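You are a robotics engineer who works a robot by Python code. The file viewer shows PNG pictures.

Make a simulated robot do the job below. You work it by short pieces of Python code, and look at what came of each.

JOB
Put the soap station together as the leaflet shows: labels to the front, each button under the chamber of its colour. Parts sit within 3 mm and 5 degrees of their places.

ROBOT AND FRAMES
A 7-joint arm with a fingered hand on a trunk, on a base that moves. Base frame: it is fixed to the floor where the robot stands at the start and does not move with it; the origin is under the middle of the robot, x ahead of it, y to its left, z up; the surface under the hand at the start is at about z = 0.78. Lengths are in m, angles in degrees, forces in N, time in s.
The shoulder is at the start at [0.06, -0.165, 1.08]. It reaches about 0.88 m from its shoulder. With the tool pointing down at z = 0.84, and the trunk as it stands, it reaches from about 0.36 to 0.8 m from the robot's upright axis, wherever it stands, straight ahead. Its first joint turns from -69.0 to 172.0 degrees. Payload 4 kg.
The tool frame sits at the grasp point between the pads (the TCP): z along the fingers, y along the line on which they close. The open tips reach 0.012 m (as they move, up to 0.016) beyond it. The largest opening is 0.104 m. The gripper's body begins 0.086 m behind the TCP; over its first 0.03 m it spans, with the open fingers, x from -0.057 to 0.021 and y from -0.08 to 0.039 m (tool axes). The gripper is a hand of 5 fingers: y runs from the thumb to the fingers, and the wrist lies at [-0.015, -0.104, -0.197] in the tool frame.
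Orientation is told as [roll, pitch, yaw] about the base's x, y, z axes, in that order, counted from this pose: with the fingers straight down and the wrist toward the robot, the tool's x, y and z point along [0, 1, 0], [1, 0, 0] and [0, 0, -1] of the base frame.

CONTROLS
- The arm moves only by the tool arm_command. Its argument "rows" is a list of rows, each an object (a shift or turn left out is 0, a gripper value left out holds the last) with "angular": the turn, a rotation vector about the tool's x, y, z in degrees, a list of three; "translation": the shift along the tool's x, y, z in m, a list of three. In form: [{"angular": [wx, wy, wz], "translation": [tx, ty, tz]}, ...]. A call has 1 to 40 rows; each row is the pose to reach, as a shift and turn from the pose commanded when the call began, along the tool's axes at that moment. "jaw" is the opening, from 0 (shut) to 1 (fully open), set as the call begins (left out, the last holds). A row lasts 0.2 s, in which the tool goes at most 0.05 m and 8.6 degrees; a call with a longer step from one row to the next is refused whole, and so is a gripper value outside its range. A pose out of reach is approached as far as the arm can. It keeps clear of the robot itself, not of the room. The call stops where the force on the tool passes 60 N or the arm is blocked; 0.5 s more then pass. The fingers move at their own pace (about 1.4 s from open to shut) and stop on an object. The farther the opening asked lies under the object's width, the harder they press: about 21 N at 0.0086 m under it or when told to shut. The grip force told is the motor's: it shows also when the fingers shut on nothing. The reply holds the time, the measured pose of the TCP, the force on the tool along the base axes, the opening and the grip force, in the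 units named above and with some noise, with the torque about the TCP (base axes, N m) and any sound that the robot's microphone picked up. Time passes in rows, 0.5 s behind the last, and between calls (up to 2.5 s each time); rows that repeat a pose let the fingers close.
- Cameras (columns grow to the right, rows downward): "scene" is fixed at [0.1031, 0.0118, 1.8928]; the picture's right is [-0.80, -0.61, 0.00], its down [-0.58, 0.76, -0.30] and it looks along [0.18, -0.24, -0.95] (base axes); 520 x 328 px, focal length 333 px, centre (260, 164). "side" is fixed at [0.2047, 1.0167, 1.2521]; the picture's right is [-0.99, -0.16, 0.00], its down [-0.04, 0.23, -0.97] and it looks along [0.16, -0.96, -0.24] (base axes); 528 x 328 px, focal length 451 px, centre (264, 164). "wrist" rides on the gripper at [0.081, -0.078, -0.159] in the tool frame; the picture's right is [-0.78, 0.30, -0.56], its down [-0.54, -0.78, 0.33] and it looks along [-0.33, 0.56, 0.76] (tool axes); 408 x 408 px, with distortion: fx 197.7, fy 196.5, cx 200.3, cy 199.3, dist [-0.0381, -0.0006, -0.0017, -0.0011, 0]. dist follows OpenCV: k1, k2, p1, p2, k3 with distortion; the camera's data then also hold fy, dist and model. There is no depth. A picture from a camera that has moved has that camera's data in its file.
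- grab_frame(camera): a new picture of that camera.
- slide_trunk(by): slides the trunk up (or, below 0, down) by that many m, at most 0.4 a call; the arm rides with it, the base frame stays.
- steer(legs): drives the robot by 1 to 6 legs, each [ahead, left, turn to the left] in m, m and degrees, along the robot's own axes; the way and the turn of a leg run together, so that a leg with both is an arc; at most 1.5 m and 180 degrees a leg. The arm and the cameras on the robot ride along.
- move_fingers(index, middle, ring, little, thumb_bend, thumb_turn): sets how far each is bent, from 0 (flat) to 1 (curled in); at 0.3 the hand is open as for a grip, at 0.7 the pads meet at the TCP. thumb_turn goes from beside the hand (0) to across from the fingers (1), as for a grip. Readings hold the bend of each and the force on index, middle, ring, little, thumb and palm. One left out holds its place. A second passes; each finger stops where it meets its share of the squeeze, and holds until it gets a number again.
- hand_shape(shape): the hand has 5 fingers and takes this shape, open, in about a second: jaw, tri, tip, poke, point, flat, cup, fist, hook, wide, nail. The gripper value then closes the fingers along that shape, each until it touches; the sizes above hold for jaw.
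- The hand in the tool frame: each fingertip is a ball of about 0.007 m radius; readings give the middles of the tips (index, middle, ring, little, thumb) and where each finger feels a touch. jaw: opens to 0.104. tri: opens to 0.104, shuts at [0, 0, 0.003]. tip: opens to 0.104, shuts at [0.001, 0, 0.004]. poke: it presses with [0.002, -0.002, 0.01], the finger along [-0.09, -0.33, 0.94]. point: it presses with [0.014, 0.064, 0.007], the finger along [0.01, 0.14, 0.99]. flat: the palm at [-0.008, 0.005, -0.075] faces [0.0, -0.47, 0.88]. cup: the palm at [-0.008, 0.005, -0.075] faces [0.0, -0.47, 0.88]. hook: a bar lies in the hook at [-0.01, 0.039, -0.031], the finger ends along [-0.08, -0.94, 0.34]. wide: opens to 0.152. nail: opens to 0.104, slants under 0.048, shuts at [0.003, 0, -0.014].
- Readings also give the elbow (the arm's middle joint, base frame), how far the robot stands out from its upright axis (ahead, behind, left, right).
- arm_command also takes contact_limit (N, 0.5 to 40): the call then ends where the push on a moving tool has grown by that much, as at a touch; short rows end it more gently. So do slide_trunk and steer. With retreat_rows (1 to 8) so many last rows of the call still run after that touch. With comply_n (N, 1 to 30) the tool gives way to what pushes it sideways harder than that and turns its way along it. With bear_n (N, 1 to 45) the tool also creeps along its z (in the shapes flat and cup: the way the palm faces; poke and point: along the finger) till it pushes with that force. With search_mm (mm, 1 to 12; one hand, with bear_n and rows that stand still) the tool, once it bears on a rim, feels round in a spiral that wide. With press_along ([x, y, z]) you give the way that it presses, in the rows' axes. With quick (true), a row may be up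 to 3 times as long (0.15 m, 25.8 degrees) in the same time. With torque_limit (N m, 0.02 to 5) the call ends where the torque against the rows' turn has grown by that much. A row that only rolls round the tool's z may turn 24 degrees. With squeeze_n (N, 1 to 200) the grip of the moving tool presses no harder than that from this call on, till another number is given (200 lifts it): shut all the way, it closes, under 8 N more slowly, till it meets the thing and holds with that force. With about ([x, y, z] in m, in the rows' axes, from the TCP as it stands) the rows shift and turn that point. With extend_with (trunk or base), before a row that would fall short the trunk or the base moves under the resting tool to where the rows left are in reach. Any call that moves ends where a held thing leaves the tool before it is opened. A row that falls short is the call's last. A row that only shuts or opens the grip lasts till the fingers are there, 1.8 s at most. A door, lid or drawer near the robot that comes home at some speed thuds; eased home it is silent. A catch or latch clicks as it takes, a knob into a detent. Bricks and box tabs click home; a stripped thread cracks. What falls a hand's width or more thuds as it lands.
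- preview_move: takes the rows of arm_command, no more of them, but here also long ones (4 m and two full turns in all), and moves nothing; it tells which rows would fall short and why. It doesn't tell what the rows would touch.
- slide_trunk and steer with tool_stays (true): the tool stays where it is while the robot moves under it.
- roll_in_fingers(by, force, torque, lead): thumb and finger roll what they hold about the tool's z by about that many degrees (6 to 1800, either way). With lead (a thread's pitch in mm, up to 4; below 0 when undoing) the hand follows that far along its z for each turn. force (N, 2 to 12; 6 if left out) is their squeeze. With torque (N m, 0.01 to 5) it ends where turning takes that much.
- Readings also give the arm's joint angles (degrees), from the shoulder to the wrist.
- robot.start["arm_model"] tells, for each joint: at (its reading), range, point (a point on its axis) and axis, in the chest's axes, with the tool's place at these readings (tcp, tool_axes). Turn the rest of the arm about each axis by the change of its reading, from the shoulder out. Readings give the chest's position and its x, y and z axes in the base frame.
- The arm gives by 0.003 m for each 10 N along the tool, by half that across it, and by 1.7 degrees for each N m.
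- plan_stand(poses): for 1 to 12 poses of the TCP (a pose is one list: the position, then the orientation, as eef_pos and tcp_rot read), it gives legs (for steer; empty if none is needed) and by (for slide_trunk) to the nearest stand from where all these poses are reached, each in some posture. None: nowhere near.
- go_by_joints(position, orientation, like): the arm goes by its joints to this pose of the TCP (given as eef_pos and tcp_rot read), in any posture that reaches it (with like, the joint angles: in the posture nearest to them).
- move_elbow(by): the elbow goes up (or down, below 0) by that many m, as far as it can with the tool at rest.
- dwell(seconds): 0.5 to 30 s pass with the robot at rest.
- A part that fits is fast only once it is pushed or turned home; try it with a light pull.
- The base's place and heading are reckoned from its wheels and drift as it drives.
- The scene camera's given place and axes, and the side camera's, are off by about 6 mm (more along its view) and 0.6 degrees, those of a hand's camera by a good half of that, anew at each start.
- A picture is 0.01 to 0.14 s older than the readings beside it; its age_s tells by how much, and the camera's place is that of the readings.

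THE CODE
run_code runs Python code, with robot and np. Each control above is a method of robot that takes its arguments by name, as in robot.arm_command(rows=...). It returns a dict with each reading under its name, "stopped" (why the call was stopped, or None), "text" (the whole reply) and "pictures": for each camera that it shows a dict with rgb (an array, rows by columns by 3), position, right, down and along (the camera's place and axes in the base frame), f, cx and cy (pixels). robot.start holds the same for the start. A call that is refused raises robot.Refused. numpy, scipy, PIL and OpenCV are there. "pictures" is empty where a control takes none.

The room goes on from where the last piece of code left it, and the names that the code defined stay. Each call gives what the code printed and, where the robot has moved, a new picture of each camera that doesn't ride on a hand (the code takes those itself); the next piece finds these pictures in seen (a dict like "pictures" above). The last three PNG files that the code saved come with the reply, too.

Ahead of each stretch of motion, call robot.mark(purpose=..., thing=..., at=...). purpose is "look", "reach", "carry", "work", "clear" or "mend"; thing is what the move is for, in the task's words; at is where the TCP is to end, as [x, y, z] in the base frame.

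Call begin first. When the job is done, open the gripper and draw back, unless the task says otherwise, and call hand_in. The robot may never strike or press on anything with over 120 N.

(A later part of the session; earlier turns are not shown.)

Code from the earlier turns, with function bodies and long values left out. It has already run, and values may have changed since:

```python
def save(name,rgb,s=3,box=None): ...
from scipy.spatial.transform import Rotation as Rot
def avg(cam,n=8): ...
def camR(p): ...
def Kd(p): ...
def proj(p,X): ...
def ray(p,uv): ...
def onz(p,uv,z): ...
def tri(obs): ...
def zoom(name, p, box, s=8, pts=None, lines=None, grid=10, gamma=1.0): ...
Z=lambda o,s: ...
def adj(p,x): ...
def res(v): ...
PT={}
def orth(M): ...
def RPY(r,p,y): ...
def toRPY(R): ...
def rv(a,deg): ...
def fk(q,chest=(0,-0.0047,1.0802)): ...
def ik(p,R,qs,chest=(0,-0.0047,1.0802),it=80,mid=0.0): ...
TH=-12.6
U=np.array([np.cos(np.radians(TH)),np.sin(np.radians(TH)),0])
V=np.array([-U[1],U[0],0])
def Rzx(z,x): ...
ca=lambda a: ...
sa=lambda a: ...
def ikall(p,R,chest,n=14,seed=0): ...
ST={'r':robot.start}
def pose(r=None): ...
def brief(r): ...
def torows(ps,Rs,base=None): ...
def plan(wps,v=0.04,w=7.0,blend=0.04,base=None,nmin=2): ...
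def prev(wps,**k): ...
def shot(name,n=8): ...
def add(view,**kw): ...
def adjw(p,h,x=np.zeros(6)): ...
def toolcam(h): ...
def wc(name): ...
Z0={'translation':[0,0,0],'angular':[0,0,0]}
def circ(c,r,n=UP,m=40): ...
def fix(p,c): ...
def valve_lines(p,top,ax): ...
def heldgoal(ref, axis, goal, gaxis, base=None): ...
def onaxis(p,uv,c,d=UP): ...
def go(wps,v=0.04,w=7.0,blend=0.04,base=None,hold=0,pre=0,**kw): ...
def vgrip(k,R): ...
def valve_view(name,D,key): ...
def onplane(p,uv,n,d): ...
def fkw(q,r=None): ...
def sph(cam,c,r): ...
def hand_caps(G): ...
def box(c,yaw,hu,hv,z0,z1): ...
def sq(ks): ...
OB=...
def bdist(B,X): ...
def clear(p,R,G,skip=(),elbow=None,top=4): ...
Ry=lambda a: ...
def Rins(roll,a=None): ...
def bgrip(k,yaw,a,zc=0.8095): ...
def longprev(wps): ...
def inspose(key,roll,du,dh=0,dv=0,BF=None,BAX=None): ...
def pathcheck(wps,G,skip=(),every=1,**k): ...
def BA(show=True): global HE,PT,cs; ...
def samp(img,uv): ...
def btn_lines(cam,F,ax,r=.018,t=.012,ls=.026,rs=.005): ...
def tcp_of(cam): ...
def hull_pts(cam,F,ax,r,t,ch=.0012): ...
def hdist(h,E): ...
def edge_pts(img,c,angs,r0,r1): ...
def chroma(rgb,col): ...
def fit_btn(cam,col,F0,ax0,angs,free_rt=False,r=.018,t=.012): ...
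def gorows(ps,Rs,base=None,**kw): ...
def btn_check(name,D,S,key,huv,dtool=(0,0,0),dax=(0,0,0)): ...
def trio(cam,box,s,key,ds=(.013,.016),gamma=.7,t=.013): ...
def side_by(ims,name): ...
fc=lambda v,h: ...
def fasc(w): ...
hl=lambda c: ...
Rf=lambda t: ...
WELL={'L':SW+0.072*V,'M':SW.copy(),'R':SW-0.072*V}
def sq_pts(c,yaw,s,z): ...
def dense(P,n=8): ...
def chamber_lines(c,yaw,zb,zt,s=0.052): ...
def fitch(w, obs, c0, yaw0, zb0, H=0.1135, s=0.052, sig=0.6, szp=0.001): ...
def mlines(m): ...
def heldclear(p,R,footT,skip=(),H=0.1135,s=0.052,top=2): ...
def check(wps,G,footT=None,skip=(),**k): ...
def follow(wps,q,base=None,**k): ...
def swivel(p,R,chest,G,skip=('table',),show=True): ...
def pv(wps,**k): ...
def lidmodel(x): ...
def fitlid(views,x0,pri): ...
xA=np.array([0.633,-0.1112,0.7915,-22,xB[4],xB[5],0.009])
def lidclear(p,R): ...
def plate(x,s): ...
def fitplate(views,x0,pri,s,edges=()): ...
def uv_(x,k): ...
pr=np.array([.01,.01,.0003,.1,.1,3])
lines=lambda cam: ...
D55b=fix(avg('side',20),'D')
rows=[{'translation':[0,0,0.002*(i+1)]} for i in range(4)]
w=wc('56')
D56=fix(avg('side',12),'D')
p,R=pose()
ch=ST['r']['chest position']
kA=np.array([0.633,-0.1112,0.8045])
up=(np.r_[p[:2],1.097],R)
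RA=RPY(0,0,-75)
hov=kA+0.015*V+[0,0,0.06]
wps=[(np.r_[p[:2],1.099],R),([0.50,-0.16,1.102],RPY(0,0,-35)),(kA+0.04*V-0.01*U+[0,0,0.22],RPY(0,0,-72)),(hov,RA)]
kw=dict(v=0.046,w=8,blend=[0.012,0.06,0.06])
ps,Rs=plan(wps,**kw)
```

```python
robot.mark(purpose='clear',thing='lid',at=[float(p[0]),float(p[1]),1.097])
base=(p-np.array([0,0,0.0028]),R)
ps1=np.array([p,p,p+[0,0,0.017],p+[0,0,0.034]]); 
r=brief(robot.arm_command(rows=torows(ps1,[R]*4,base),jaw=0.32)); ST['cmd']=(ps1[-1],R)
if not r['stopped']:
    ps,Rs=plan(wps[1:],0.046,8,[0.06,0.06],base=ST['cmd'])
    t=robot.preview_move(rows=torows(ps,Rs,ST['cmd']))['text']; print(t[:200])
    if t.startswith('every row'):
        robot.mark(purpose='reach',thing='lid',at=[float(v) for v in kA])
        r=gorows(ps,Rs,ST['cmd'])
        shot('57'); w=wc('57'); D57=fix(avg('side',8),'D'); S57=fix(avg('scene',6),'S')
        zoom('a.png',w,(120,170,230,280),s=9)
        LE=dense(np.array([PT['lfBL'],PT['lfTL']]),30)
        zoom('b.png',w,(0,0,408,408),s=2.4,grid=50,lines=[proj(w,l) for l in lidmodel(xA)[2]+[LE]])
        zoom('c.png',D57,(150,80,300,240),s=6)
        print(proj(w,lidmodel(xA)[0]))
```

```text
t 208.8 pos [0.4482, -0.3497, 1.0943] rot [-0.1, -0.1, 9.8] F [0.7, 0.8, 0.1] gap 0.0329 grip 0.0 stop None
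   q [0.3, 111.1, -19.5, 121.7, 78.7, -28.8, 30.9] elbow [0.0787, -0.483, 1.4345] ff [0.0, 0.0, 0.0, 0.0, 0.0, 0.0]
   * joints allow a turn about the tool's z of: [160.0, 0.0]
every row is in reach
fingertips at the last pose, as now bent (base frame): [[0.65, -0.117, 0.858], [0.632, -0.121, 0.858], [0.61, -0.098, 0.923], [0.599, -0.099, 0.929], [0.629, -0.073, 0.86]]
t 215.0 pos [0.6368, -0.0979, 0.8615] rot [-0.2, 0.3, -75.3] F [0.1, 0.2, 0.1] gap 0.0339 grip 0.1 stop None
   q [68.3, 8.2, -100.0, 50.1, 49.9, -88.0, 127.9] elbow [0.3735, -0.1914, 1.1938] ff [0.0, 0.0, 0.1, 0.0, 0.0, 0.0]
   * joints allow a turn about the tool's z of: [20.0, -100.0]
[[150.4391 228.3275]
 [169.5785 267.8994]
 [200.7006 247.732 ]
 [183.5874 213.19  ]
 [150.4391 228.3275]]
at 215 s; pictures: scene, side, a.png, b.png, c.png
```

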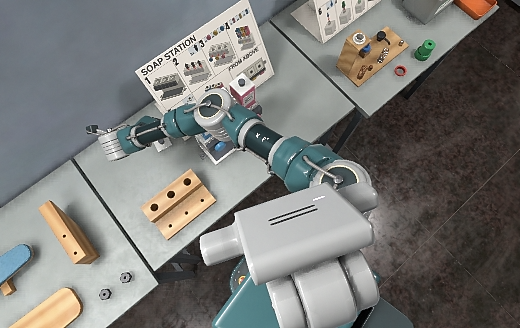

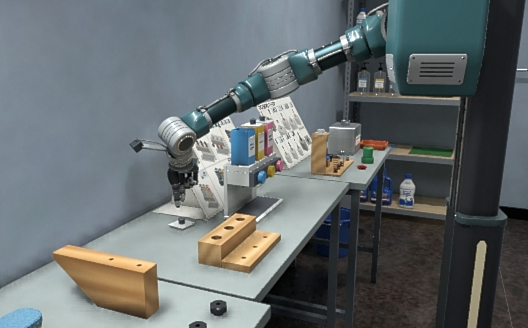

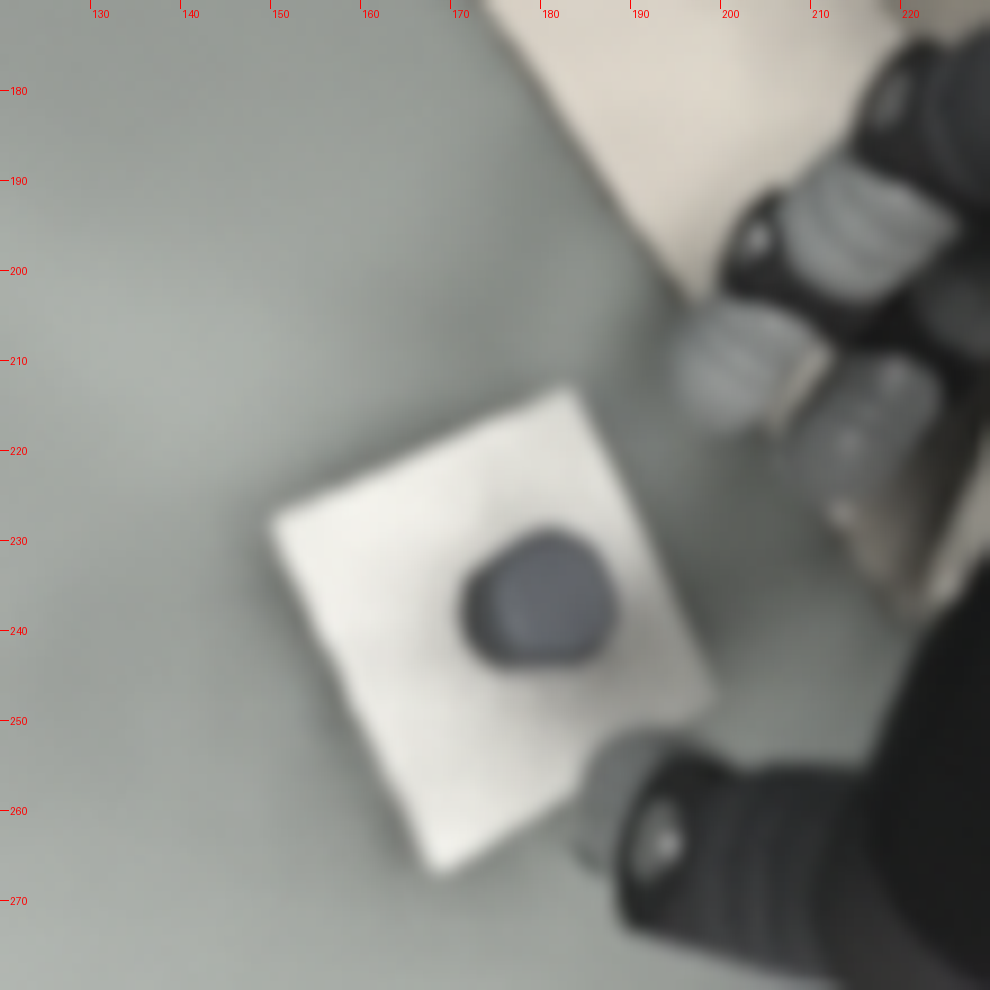

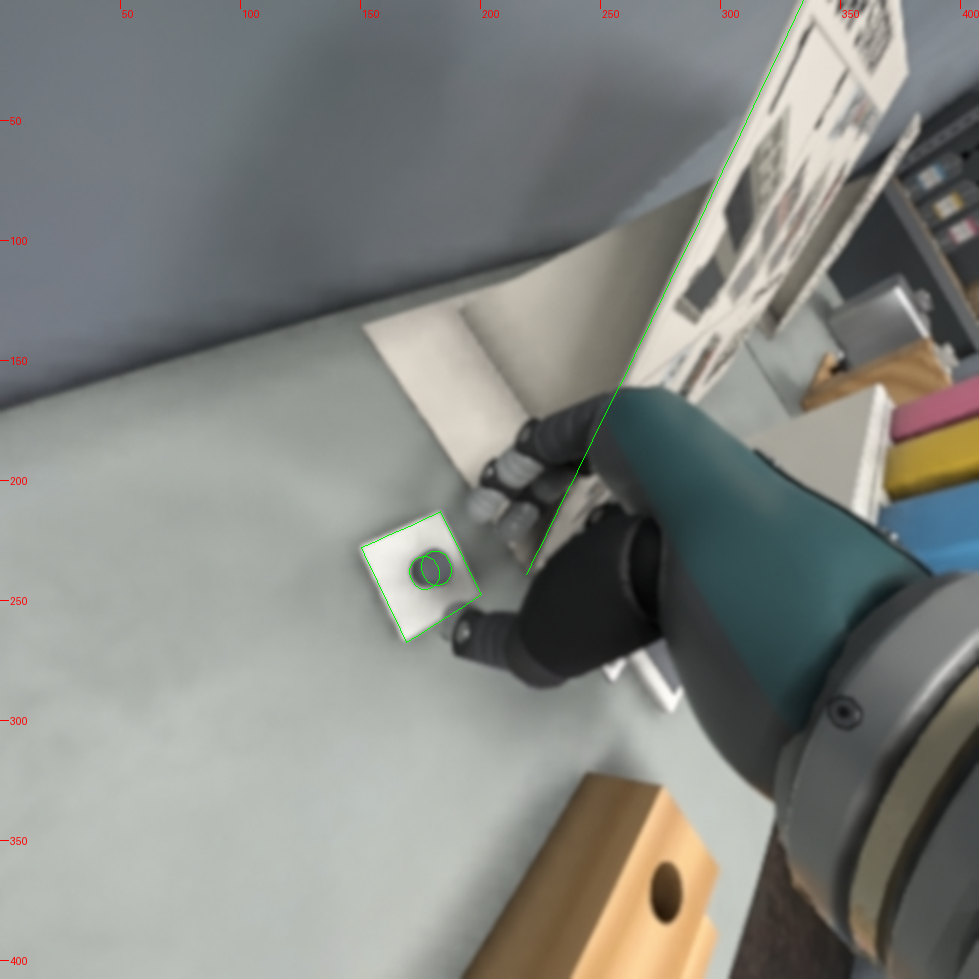

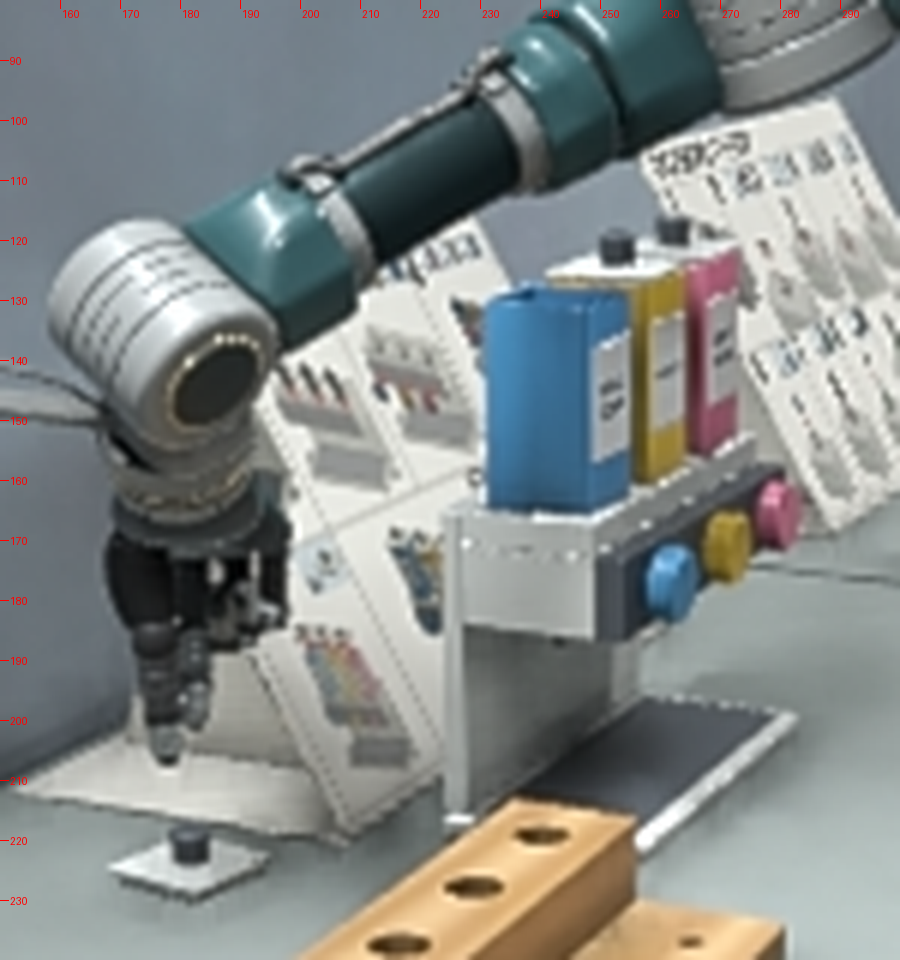

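```python
xA=fitlid([(w,{0:(149.6,227.5),1:(168.5,268.0),2:(200.0,247.3),3:(183.3,212.3),'k':(181.3,236.3)},0.4)],np.array([0.633,-0.1112,0.7915,-22,0.0536,0.0137,0.009]),np.array([.01,.01,.002,10,.0004,.001,.0001]))
p,R=pose(); pc,Rc=tcp_of(w); print(pc,p)
pg=p+(np.r_[xA[:2],xA[2]+0.0127]-pc); print(pg)
wps=[(pg+0.002*V+[0,0,0.022],RA),(pg,RA)]
check(wps,0.034,None,skip=('table','lfoot'),v=0.012,w=3,blend=0.01)
zoom('a.png',w,(135,200,215,280),s=11,lines=[proj(w,l) for l in lidmodel(xA)[2]])
```

```text
lid [  0.6343  -0.1107   0.7921 -22.2951   0.0537   0.0135   0.009 ] res [-0.4  0.1  0.2 -0.8  0.6  0.5 -0.5  0.6  0.1 -0.2]
[ 0.6353 -0.0987  0.8623] [ 0.6368 -0.0979  0.8615]
[ 0.6358 -0.1099  0.804 ]
0 [ 0.637 -0.099  0.857] -75 [ 66.   8. -96.  49.  46. -88. 126.] 0.0 0.617 [(20.5, 'mid3', 'leaf')] 
1 [ 0.637 -0.102  0.848] -75 [ 64.   8. -93.  47.  42. -88. 125.] 0.0 0.62 [(17.9, 'mid3', 'leaf')] 
2 [ 0.636 -0.105  0.836] -75 [ 61.   8. -90.  45.  39. -87. 124.] 0.0 0.624 [(15.0, 'mid3', 'leaf')] 
3 [ 0.636 -0.108  0.824] -75 [ 59.   7. -87.  43.  36. -86. 122.] 0.0 0.628 [(13.7, 'mid3', 'leaf')] 
4 [ 0.636 -0.109  0.814] -75 [ 58.   6. -84.  40.  32. -85. 121.] 0.0 0.633 [(13.7, 'mid3', 'leaf')] 
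5 [ 0.636 -0.11   0.807] -75 [ 56.   5. -81.  38.  30. -84. 120.] 0.0 0.636 [(13.4, 'ring3', 'leaf')] 
6 [ 0.636 -0.11   0.804] -75 [ 55.   4. -79.  37.  27. -84. 119.] 0.0 0.637 [(12.8, 'ring3', 'leaf')] 
every row is in reach
fingertips at the last pose, as now bent (base frame): [[0.649, -0.129, 0.801], [0.632, -0.134, 0.801], [0.608, -0.109, 0.86], [0.597, -0.11, 0.867], [0.628, -0.085, 0.802]]
at 215 s; pictures: scene, side, a.png
```

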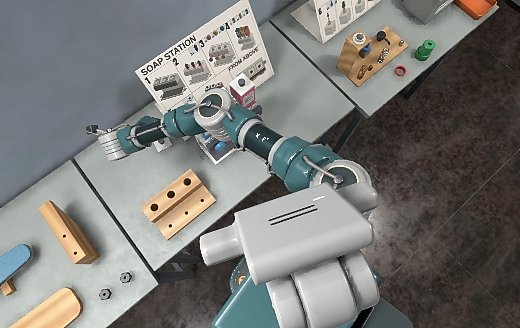

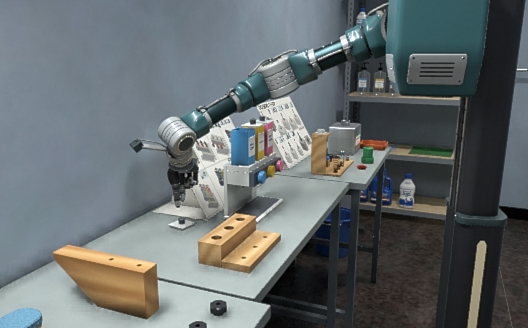

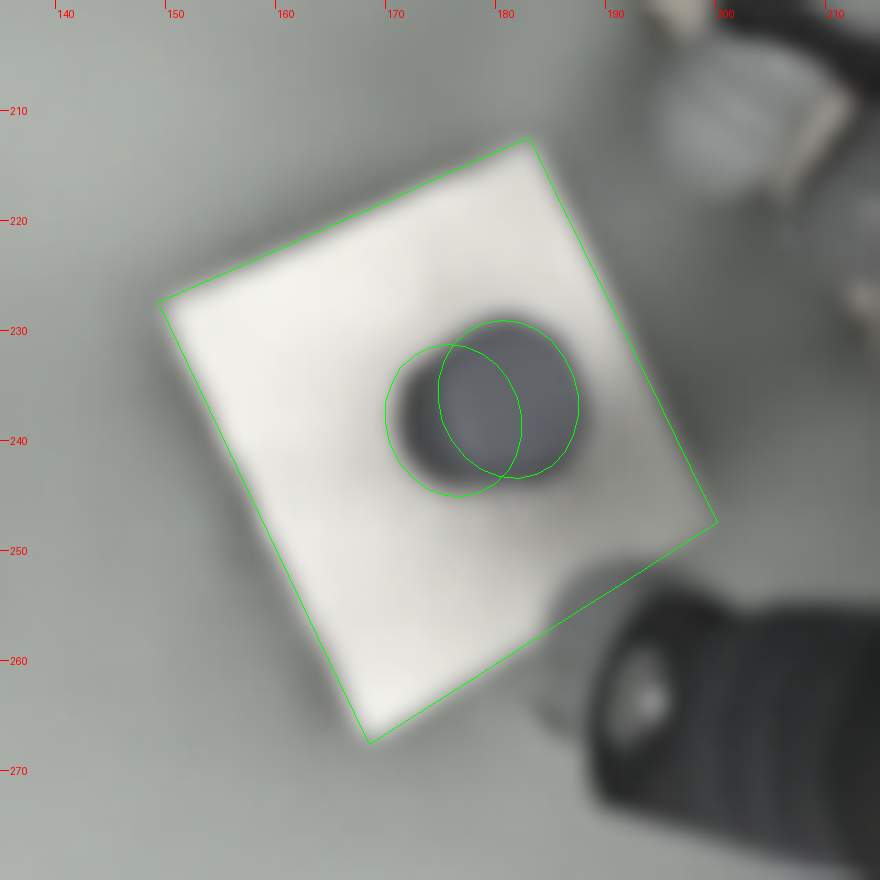

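```python
pg=np.array([0.6352,-0.1102,0.8044])
r=go([(pg+0.002*V+[0,0,0.022],RA),(pg,RA)],v=0.012,w=3,blend=0.01,contact_limit=3)
shot('58a'); w=wc('58a'); pc,Rc=tcp_of(w); print(pc, Rc.T@(np.r_[xA[:2],xA[2]]-pc))
if not r['stopped'] and np.linalg.norm((pc-np.r_[xA[:2],0])[:2])<0.0035 and abs(pc[2]-0.8045)<0.002:
    r=brief(robot.arm_command(rows=[Z0],jaw=0.0,squeeze_n=12))
    print(r['fingertips'])
shot('58'); w=wc('58')
zoom('a.png',w,(145,185,245,285),s=10,lines=[proj(w,l) for l in lidmodel(xA)[2]])
zoom('b.png',fix(avg('side',8),'D'),(150,100,270,240),s=7)
```

```text
t 218.3 pos [0.6341, -0.1093, 0.8051] rot [-0.2, -0.3, -74.5] F [-0.3, 0.2, -0.5] gap 0.0339 grip 0.0 stop None
   q [62.5, 4.2, -100.5, 38.5, 46.9, -80.3, 125.4] elbow [0.3592, -0.1724, 1.1603] ff [0.0, 0.0, 0.0, 0.1, 0.1, 0.1]
   * joints allow a turn about the tool's z of: [10.0, -110.0]
[ 0.6333 -0.1093  0.8058] [0.0007 0.0016 0.0137]
t 219.8 pos [0.6342, -0.1094, 0.8052] rot [-0.2, -0.3, -74.5] F [-0.3, -0.1, 0.3] gap 0.0117 grip 8.5 stop None
   q [62.6, 4.2, -100.5, 38.5, 46.9, -80.4, 125.4] elbow [0.3625, -0.1721, 1.1607] ff [2.6, 4.3, 0.0, 0.1, 6.8, 0.2]
   * mean force: [0.04, -0.17, 0.19]
   * touch: [[0.0058, 0.009, 0.0046], [-0.0058, 0.0099, 0.0046], -, -, [-0.0005, -0.008, 0.0025]]
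   * joints allow a turn about the tool's z of: [10.0, -110.0]
[[0.0088, 0.0137, 0.0043], [-0.009, 0.0143, 0.0039], [-0.025, -0.0065, -0.0569], [-0.036, -0.0082, -0.0627], [-0.0001, -0.0134, 0.003]]
at 220 s; pictures: scene, side, a.png, b.png
```

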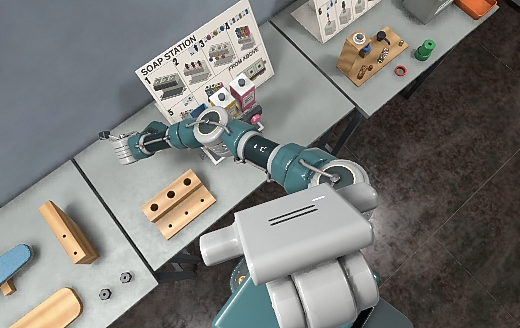

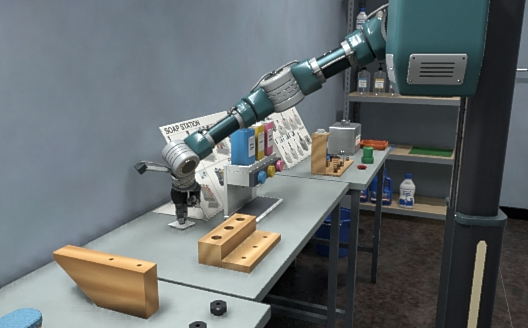

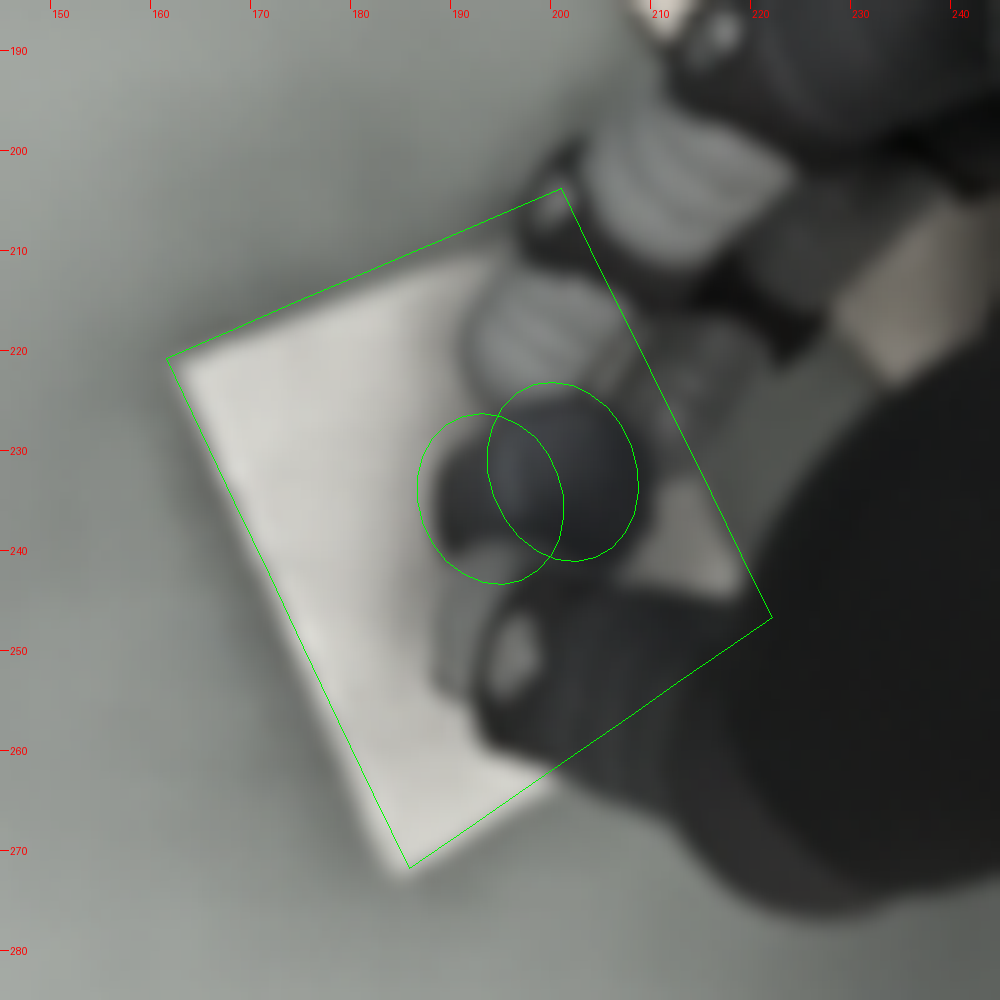

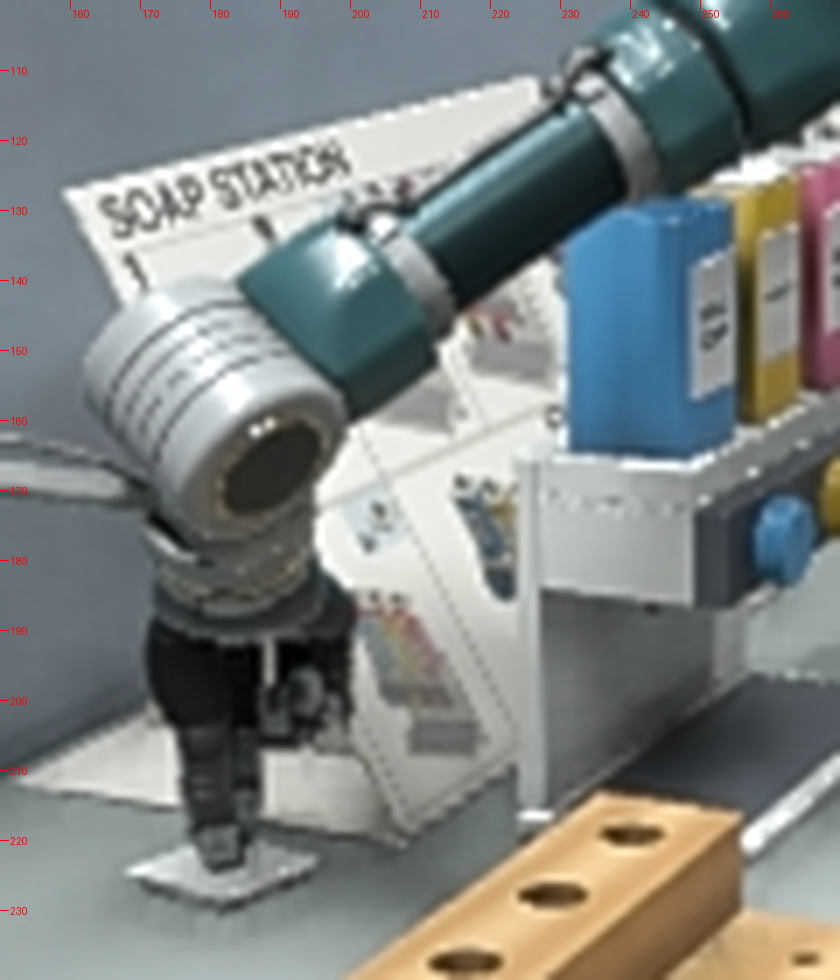

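```python
p,R=pose(); pc,Rc=tcp_of(w)
x=fitlid([(w,{0:(162.3,221.3),1:(184.7,273.2),'k':(202.0,233.3)},0.4)],np.array([xA[0],xA[1],0.7921,-22.3,0.0537,0.0135,0.009]),np.array([.005,.005,.0005,10,.0005,.0005,.0001]))
lidT=Rc.T@(x[:3]-pc); dyaw=x[3]-toRPY(Rc)[2]; print(lidT,dyaw)
RL=RPY(0,0,TH-dyaw); pL=np.r_[WELL['L'][:2]+0.001*U[:2]-0.0005*V[:2],1.0455+0.003+0.019]-RL@lidT; print(pL,TH-dyaw)
wps=[(p+0.012*V+[0,0,0.05],R),([0.60,-0.085,1.0],RPY(0,0,-71)),([0.545,-0.13,1.10],RPY(0,0,-67)),(pL+[0,0,0.018],RL),(pL,RL)]
kw=dict(v=0.045,w=8,blend=[0.03,0.05,0.04,0.018])
check(wps,0.016,None,skip=('table','lfoot'),**kw)
print([lidclear(a,b) for a,b in zip(*plan(wps,**kw))])
pv(wps+[(pL-[0,0,0.025],RL)],**dict(kw,blend=[0.03,0.05,0.04,0.018,0.001]));
```

```text
lid [  0.6332  -0.1096   0.7921 -24.4038   0.0537   0.0137   0.009 ] res [-0.2 -0.5  0.5 -0.2 -0.4  0.7]
[-0.0002  0.0001  0.0138] 50.189535666048705
[ 0.4789 -0.211   1.0813] -62.78953566604871
0 [ 0.635 -0.105  0.822] -75 [ 62.   6. -96.  43.  43. -84. 125.] 0.0 0.629 [(18.9, 'ring3', 'leaf')] 
1 [ 0.635 -0.098  0.856] -75 [ 64.   9. -91.  50.  41. -90. 125.] 0.0 0.615 [(26.4, 'mid3', 'leaf')] 
2 [ 0.626 -0.094  0.899] -73 [ 66.  13. -88.  61.  40. -97. 125.] 0.0 0.589 [(41.6, 'mid3', 'leaf')] 
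3 [ 0.615 -0.09   0.941] -72 [  68.   16.  -86.   70.   41. -103.  126.] 0.0 0.563 [(65.2, 'idx3', 'leaf')] 
4 [ 0.603 -0.089  0.983] -71 [  70.   19.  -84.   78.   42. -109.  126.] 0.0 0.538 [(75.8, 'palmL', 'blue')] 
5 [ 0.587 -0.096  1.023] -70 [  73.   23.  -83.   86.   45. -113.  126.] 0.0 0.51 [(68.1, 'lit3', 'blue')] 
6 [ 0.568 -0.112  1.059] -69 [  79.   28.  -86.   94.   52. -114.  129.] 0.0 0.479 [(70.8, 'lit3', 'blue')] 
7 [ 0.545 -0.132  1.09 ] -67 [  85.   33.  -90.  102.   59. -114.  130.] 0.0 0.446 [(60.0, 'mid1', 'blue')] 
8 [ 0.518 -0.163  1.1  ] -65 [  87.   41.  -91.  111.   60. -114.  130.] 0.0 0.407 [(44.7, 'mid1', 'blue')] 
9 [ 0.494 -0.192  1.099] -64 [  88.   47.  -92.  118.   59. -112.  129.] 0.0 0.376 [(43.1, 'mid1', 'blue')] 
10 [ 0.479 -0.21   1.094] -63 [  87.   52.  -93.  121.   58. -111.  128.] 0.0 0.358 [(37.2, 'th1', 'blue')] 
11 [ 0.479 -0.211  1.081] -63 [  86.   52.  -93.  121.   56. -110.  128.] 0.0 0.359 [(24.8, 'th1', 'blue')] 
every row is in reach
fingertips at the last pose, as now bent (base frame): [[0.491, -0.219, 1.077], [0.475, -0.228, 1.077], [0.451, -0.216, 1.138], [0.441, -0.22, 1.144], [0.471, -0.199, 1.078]]
[[(15.0, 'table')], [(26.0, 'leaf')], [(37.0, 'leaf')], [(54.1, 'leaf')], [(70.3, 'leaf')], [(73.9, 'blue')], [(50.1, 'blue')], [(29.3, 'blue')], [(30.4, 'blue')], [(30.2, 'blue')], [(13.4, 'knobM')], [(8.5, 'lidM')]]
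13 every row is in reach
at 220 s; pictures: scene, side
```

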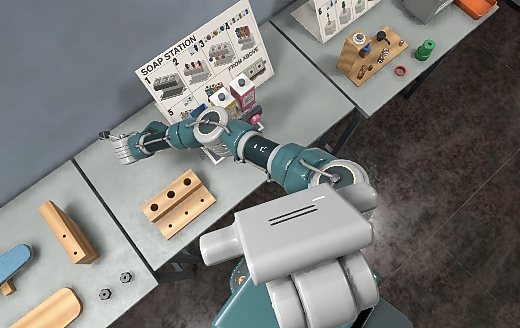

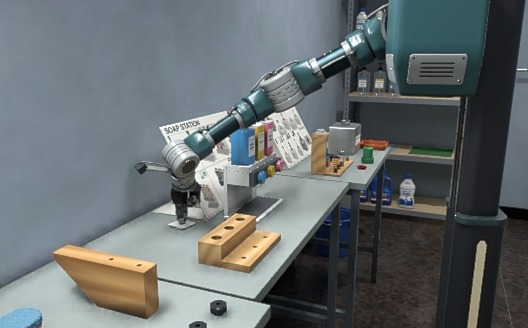

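```python
robot.mark(purpose='carry',thing='lid',at=[float(pL[0]),float(pL[1]),1.0615])
r=go(wps,**kw)
shot('59'); w=wc('59'); D59=fix(avg('side',8),'D'); S59=fix(avg('scene',6),'S')
zoom('a.png',w,(130,175,240,295),s=9)
zoom('b.png',D59,(218,105,273,150),s=16)
zoom('c.png',S59,(175,85,230,140),s=15)
```

```text
t 222.7 pos [0.4777, -0.2126, 1.0805] rot [-0.1, 0.2, -63.1] F [0.1, 0.0, 0.1] gap 0.0111 grip 11.7 stop None
   q [101.9, 49.1, -111.2, 121.5, 64.0, -101.9, 134.6] elbow [0.2913, -0.4092, 1.3607] ff [4.8, 6.7, 0.1, 0.0, 11.1, 0.0]
   * touch: [[0.0065, 0.0093, 0.0028], [-0.0071, 0.0103, 0.0037], -, -, [0.0, -0.0076, 0.0036]]
   * joints allow a turn about the tool's z of: [50.0, -290.0]
at 223 s; pictures: scene, side, a.png, b.png, c.png
```

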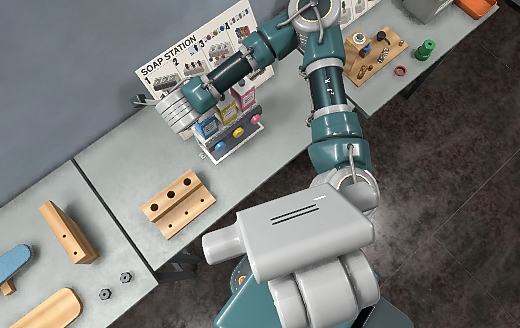

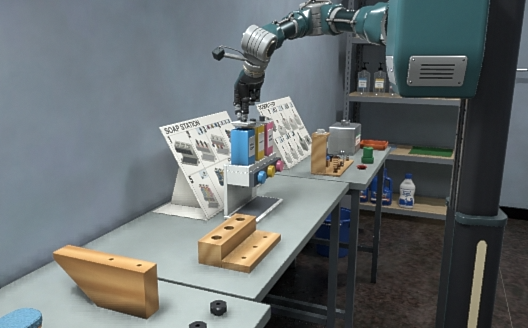

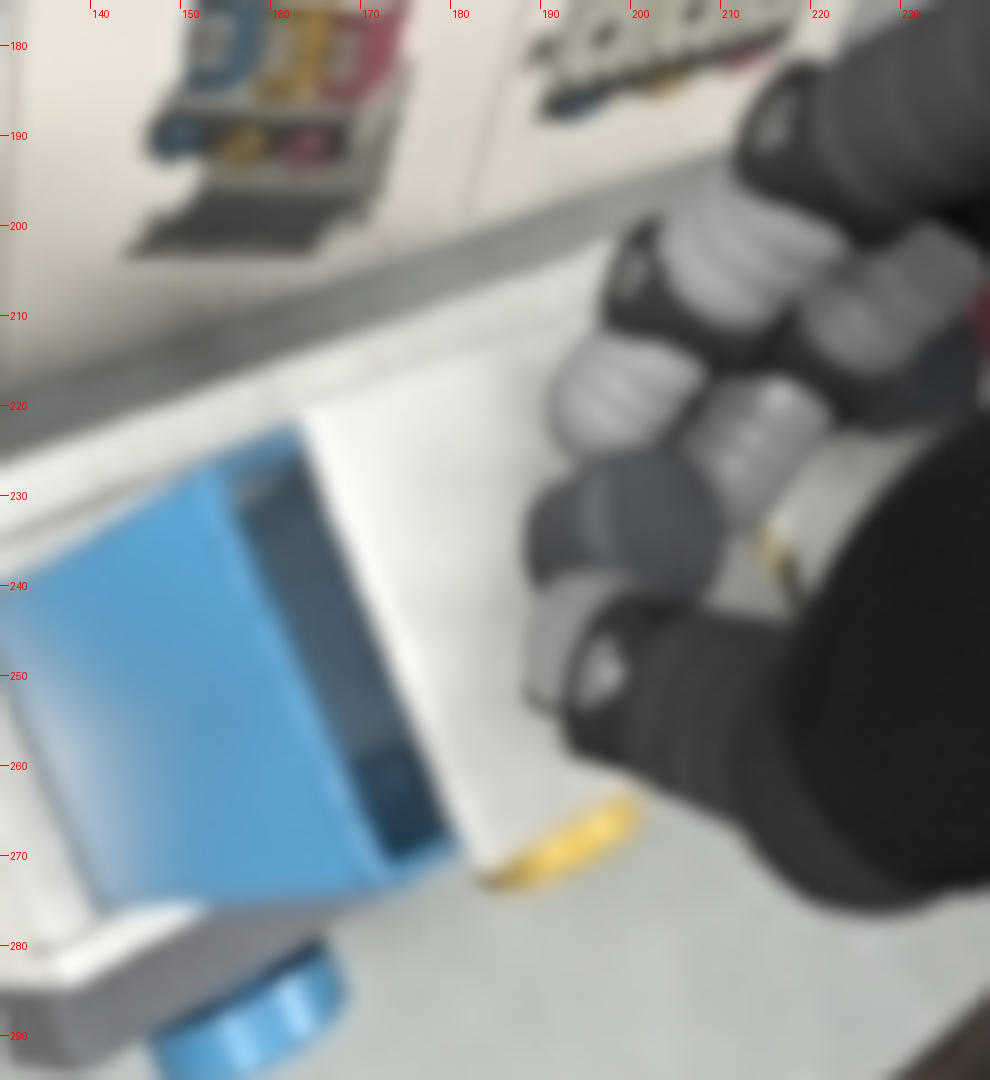

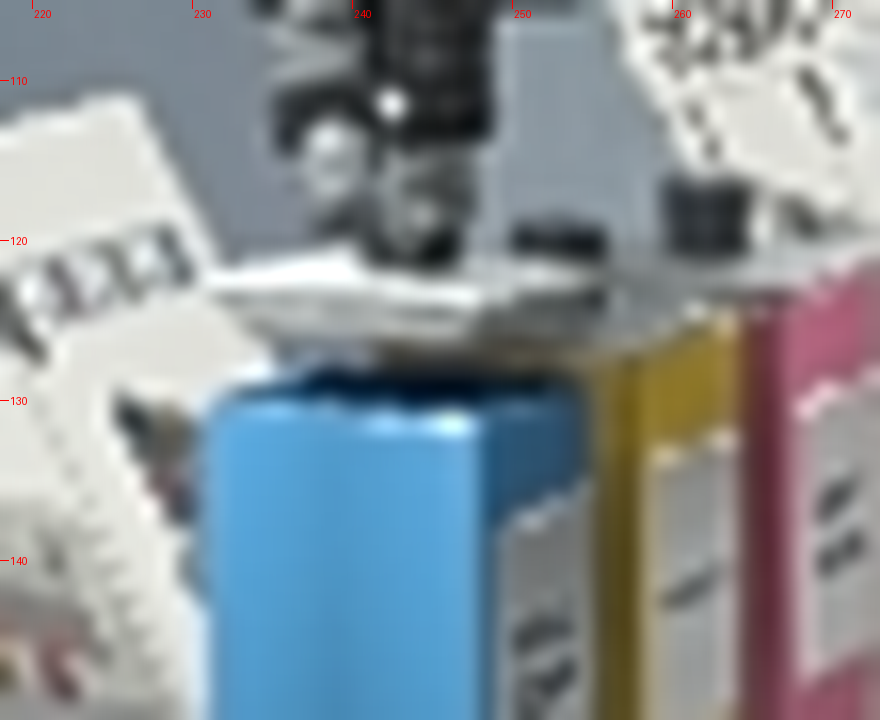

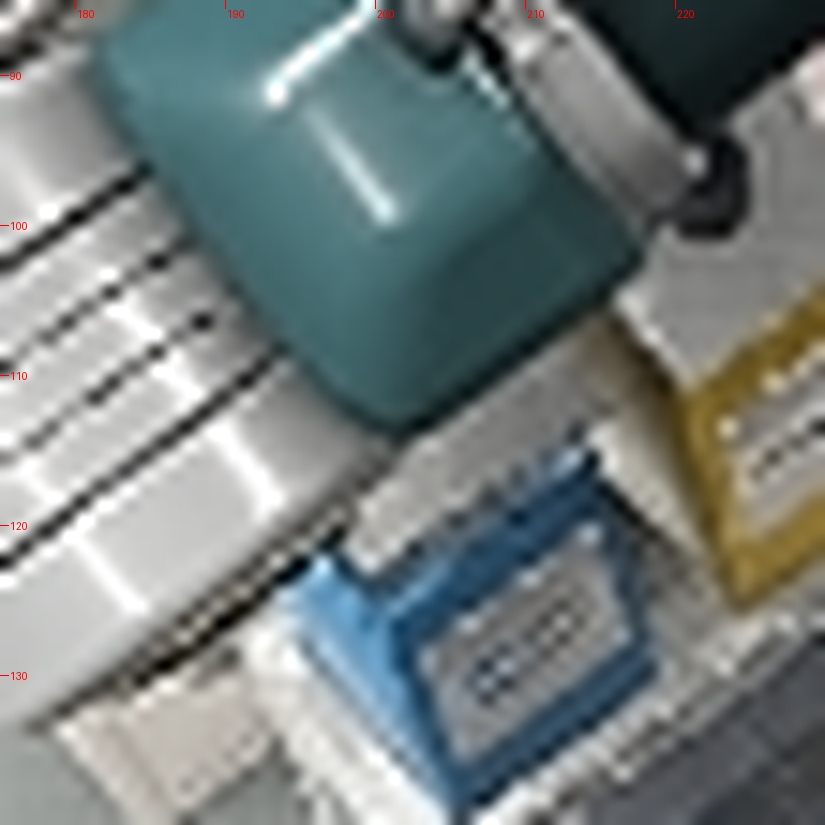

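```python
p,R=pose()
xc=fitplate([(w,{0:(152.2,226.3),1:(171.8,274.8)},0.5)],np.r_[WELL['L'][:2],1.0455,0,0,TH],pr,0.053); print('blue',uv_(xc,'L'))
xi=fitplate([(w,{0:(155.7,228.6),1:(173.5,271.3)},0.5)],np.r_[WELL['L'][:2],1.0455,0,0,TH],pr,0.047); print('blue inner',uv_(xi,'L'))
x0=np.r_[p[:2],p[2]-0.0135,0,0,TH]
wo={0:(162.5,220.6),1:(183.3,272.7),(2,3):[(213.7,235),(218,243.5)],(1,2):[(199,262.7)],(3,0):[(180,213.5)],'k':(202.0,233.0)}
xl=fitplate([(w,wo,0.5)],x0,np.array([.01,.01,.0007,3,3,5]),0.0538); print('lid',uv_(xl,'L'))
lines=lambda cam:[proj(cam,dense(plate(xl,0.0538)[0])),proj(cam,dense(plate(xc,0.053)[0]))]
zoom('a.png',w,(130,175,240,295),s=9,lines=lines(w))
zoom('b.png',D59,(218,105,273,150),s=16,lines=lines(D59))
zoom('c.png',S59,(175,85,230,140),s=15,lines=lines(S59))
```

```text
[  0.4773  -0.2097   1.0455   0.0007  -0.0006 -14.0001] res [ 0.   0.4 -0.1 -0.3]
blue [-0.7  0.6]
[  0.4769  -0.2095   1.0455   0.001   -0.0002 -13.4514] res [ 0.1  0.6 -0.2 -0.5]
blue inner [-1.1  0.8]
[  0.4775  -0.212    1.0666   2.1779  -3.4343 -12.7573] res [-0.5 -1.3  1.   0.4  1.1 -0.3  0.5  0.5 -0.9  1.2]
lid [-0.  -1.6]
at 223 s; pictures: a.png, b.png, c.png
```

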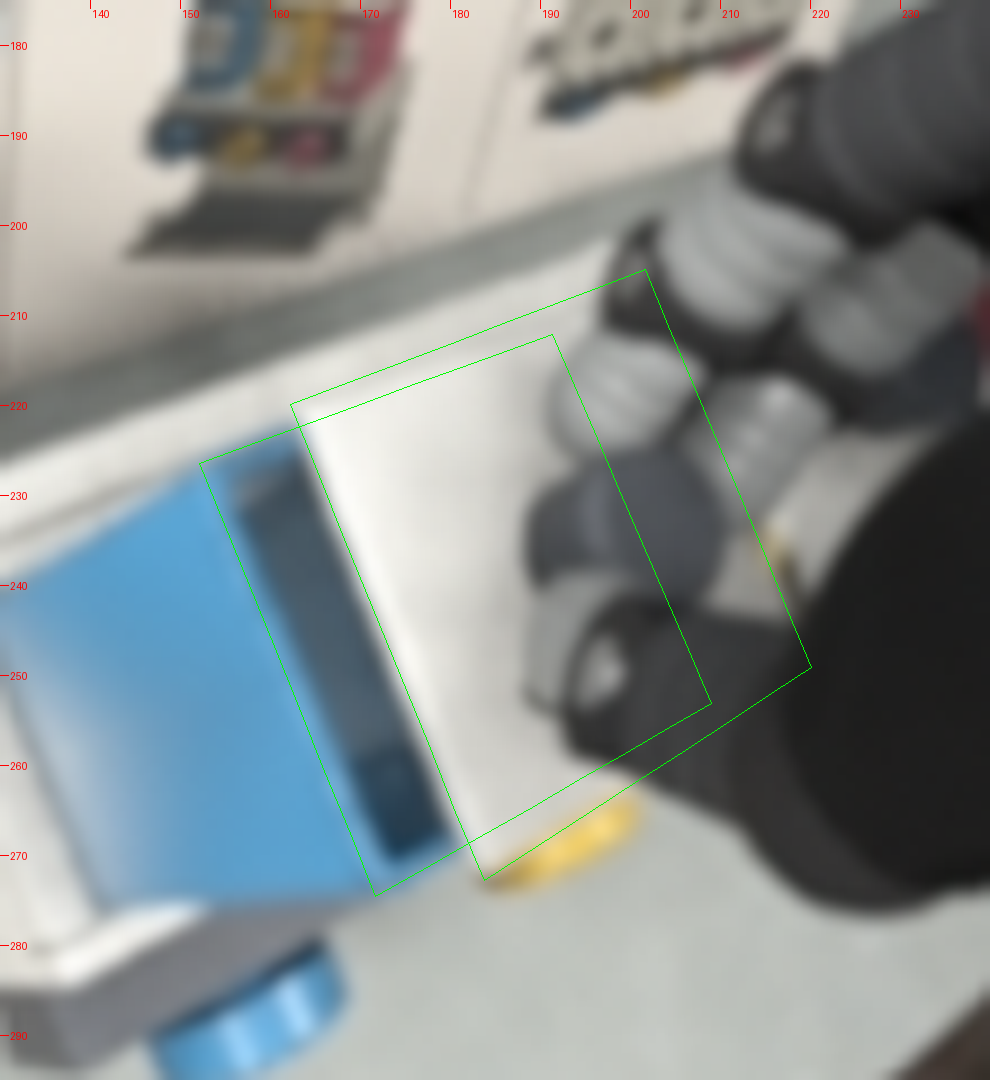

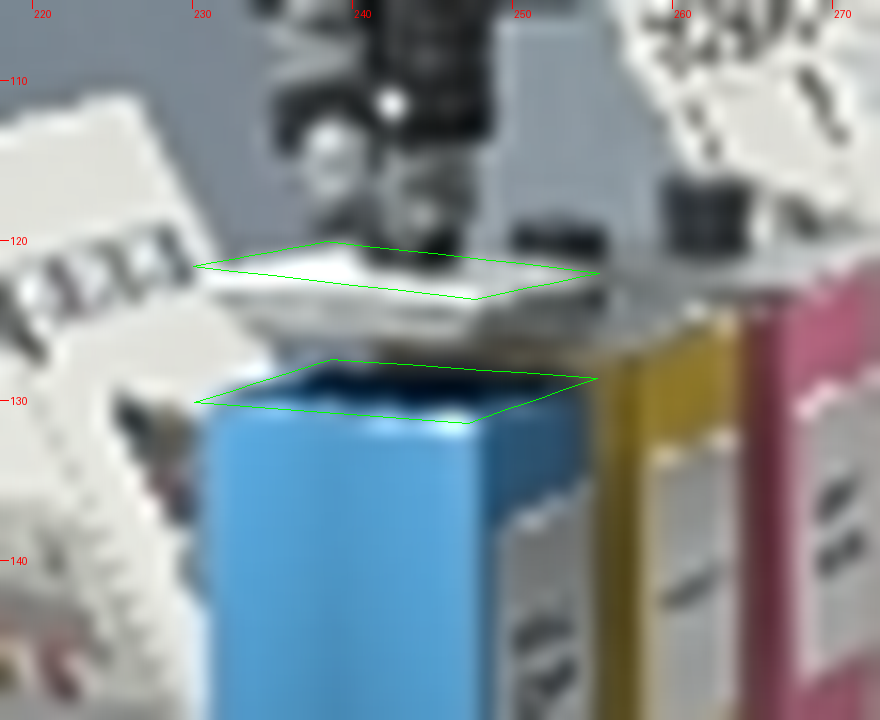

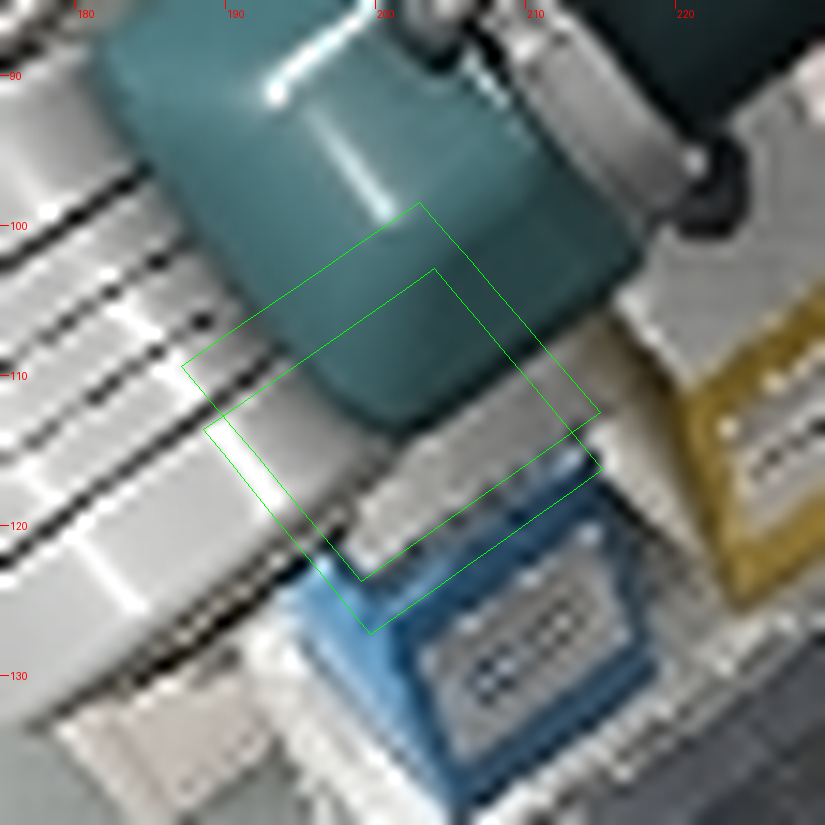

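```python
xl=fitplate([(w,wo,0.5),(D59,{(0,1):[(233,122.3),(246,123.3)]},0.3)],x0,np.array([.01,.01,.0007,1.3,1.3,5]),0.0534); print('lid',uv_(xl,'L'))
side_by([zoom(None,w,(150,195,230,285),s=8,gamma=2.2),zoom(None,w,(150,195,230,285),s=8,gamma=2.2,lines=[proj(w,dense(plate(xl,0.0534)[0]))])],'a.png')
D59b=fix(avg('side',24),'D')
side_by([zoom(None,D59b,(225,113,262,138),s=18,gamma=2),zoom(None,D59b,(225,113,262,138),s=18,gamma=2,lines=[proj(D59b,dense(plate(xl,0.0534)[0]))])],'b.png')
```

```text
[  0.4773  -0.2118   1.0667   1.7759  -1.386  -13.7785] res [-0.7 -1.2  0.6 -0.2  1.4  0.2  0.8 -0.2 -1.4  0.9 -0.1  0.2]
lid [-0.3 -1.4]
at 223 s; pictures: a.png, b.png
```

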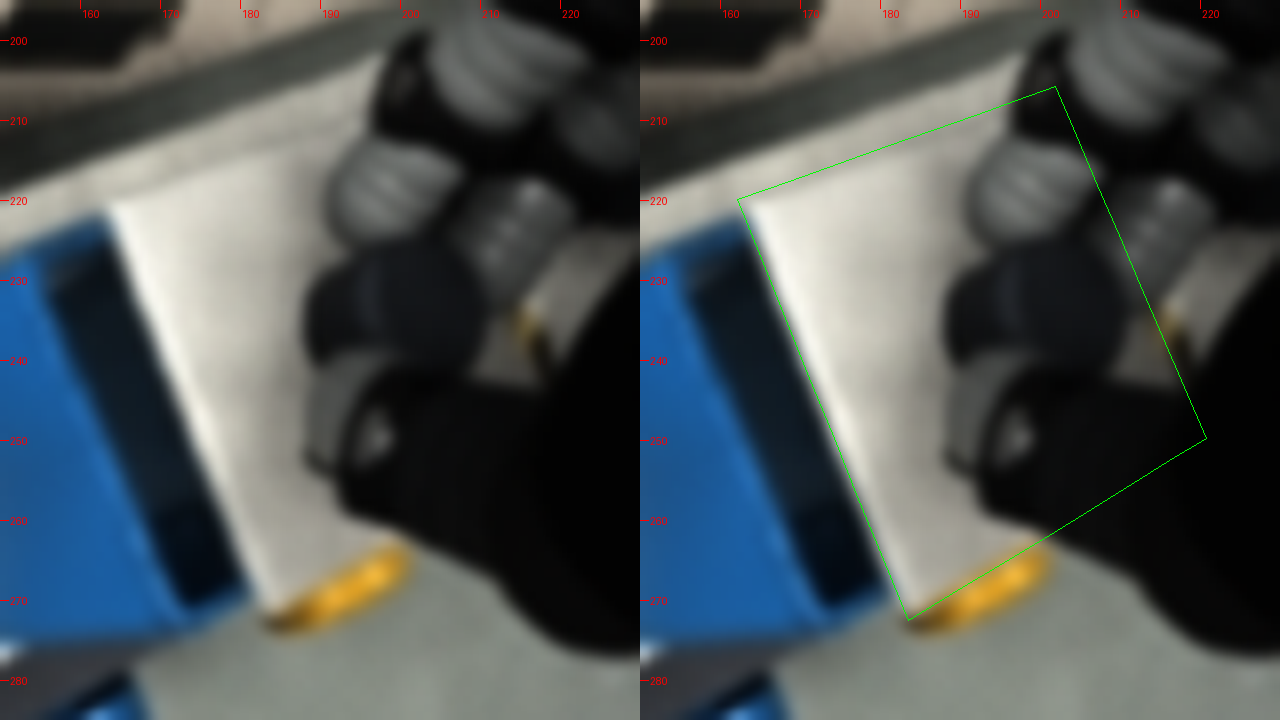

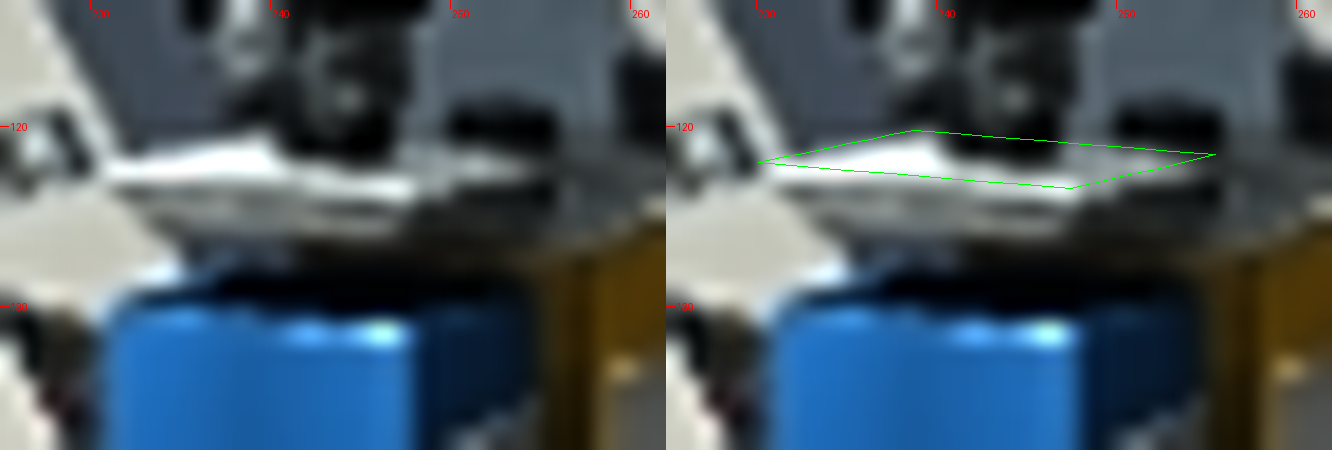

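```python
p,R=pose(); cl=xl[:3].copy()
dR=Rot.from_rotvec(np.radians([-0.8,0.6,0])).as_matrix()
pg=cl-0.0006*U+0.0020*V+dR@(p-cl); Rg=dR@R
r=go([(pg+[0,0,-0.005],Rg),(pg+[0,0,-0.026],Rg)],v=0.003,w=1.0,blend=0.002,contact_limit=10)
shot('60'); w=wc('60'); D60=fix(avg('side',12),'D'); S60=fix(avg('scene',6),'S')
zoom('a.png',w,(130,175,240,295),s=9)
zoom('b.png',D60,(218,105,283,150),s=15)
```

```text
t 225.2 pos [0.4777, -0.2078, 1.0658] rot [-0.6, -0.1, -63.1] F [0.0, 0.3, 2.3] gap 0.013 grip 11.9 stop stopped in row 10: the force on the tool changed by as much as was asked; the commanded pose now lies on the row's line, as far along as the tool got
   q [99.7, 47.7, -111.4, 120.4, 62.8, -101.7, 135.5] elbow [0.3002, -0.4023, 1.351] ff [5.0, 8.3, 0.0, 0.1, 12.4, 0.0]
   * touch: [[0.0056, 0.0096, 0.0029], [-0.007, 0.0099, 0.0031], -, -, [-0.0008, -0.0077, 0.0017]]
   * joints allow a turn about the tool's z of: [40.0, -290.0]
at 225 s; pictures: scene, side, a.png, b.png
```

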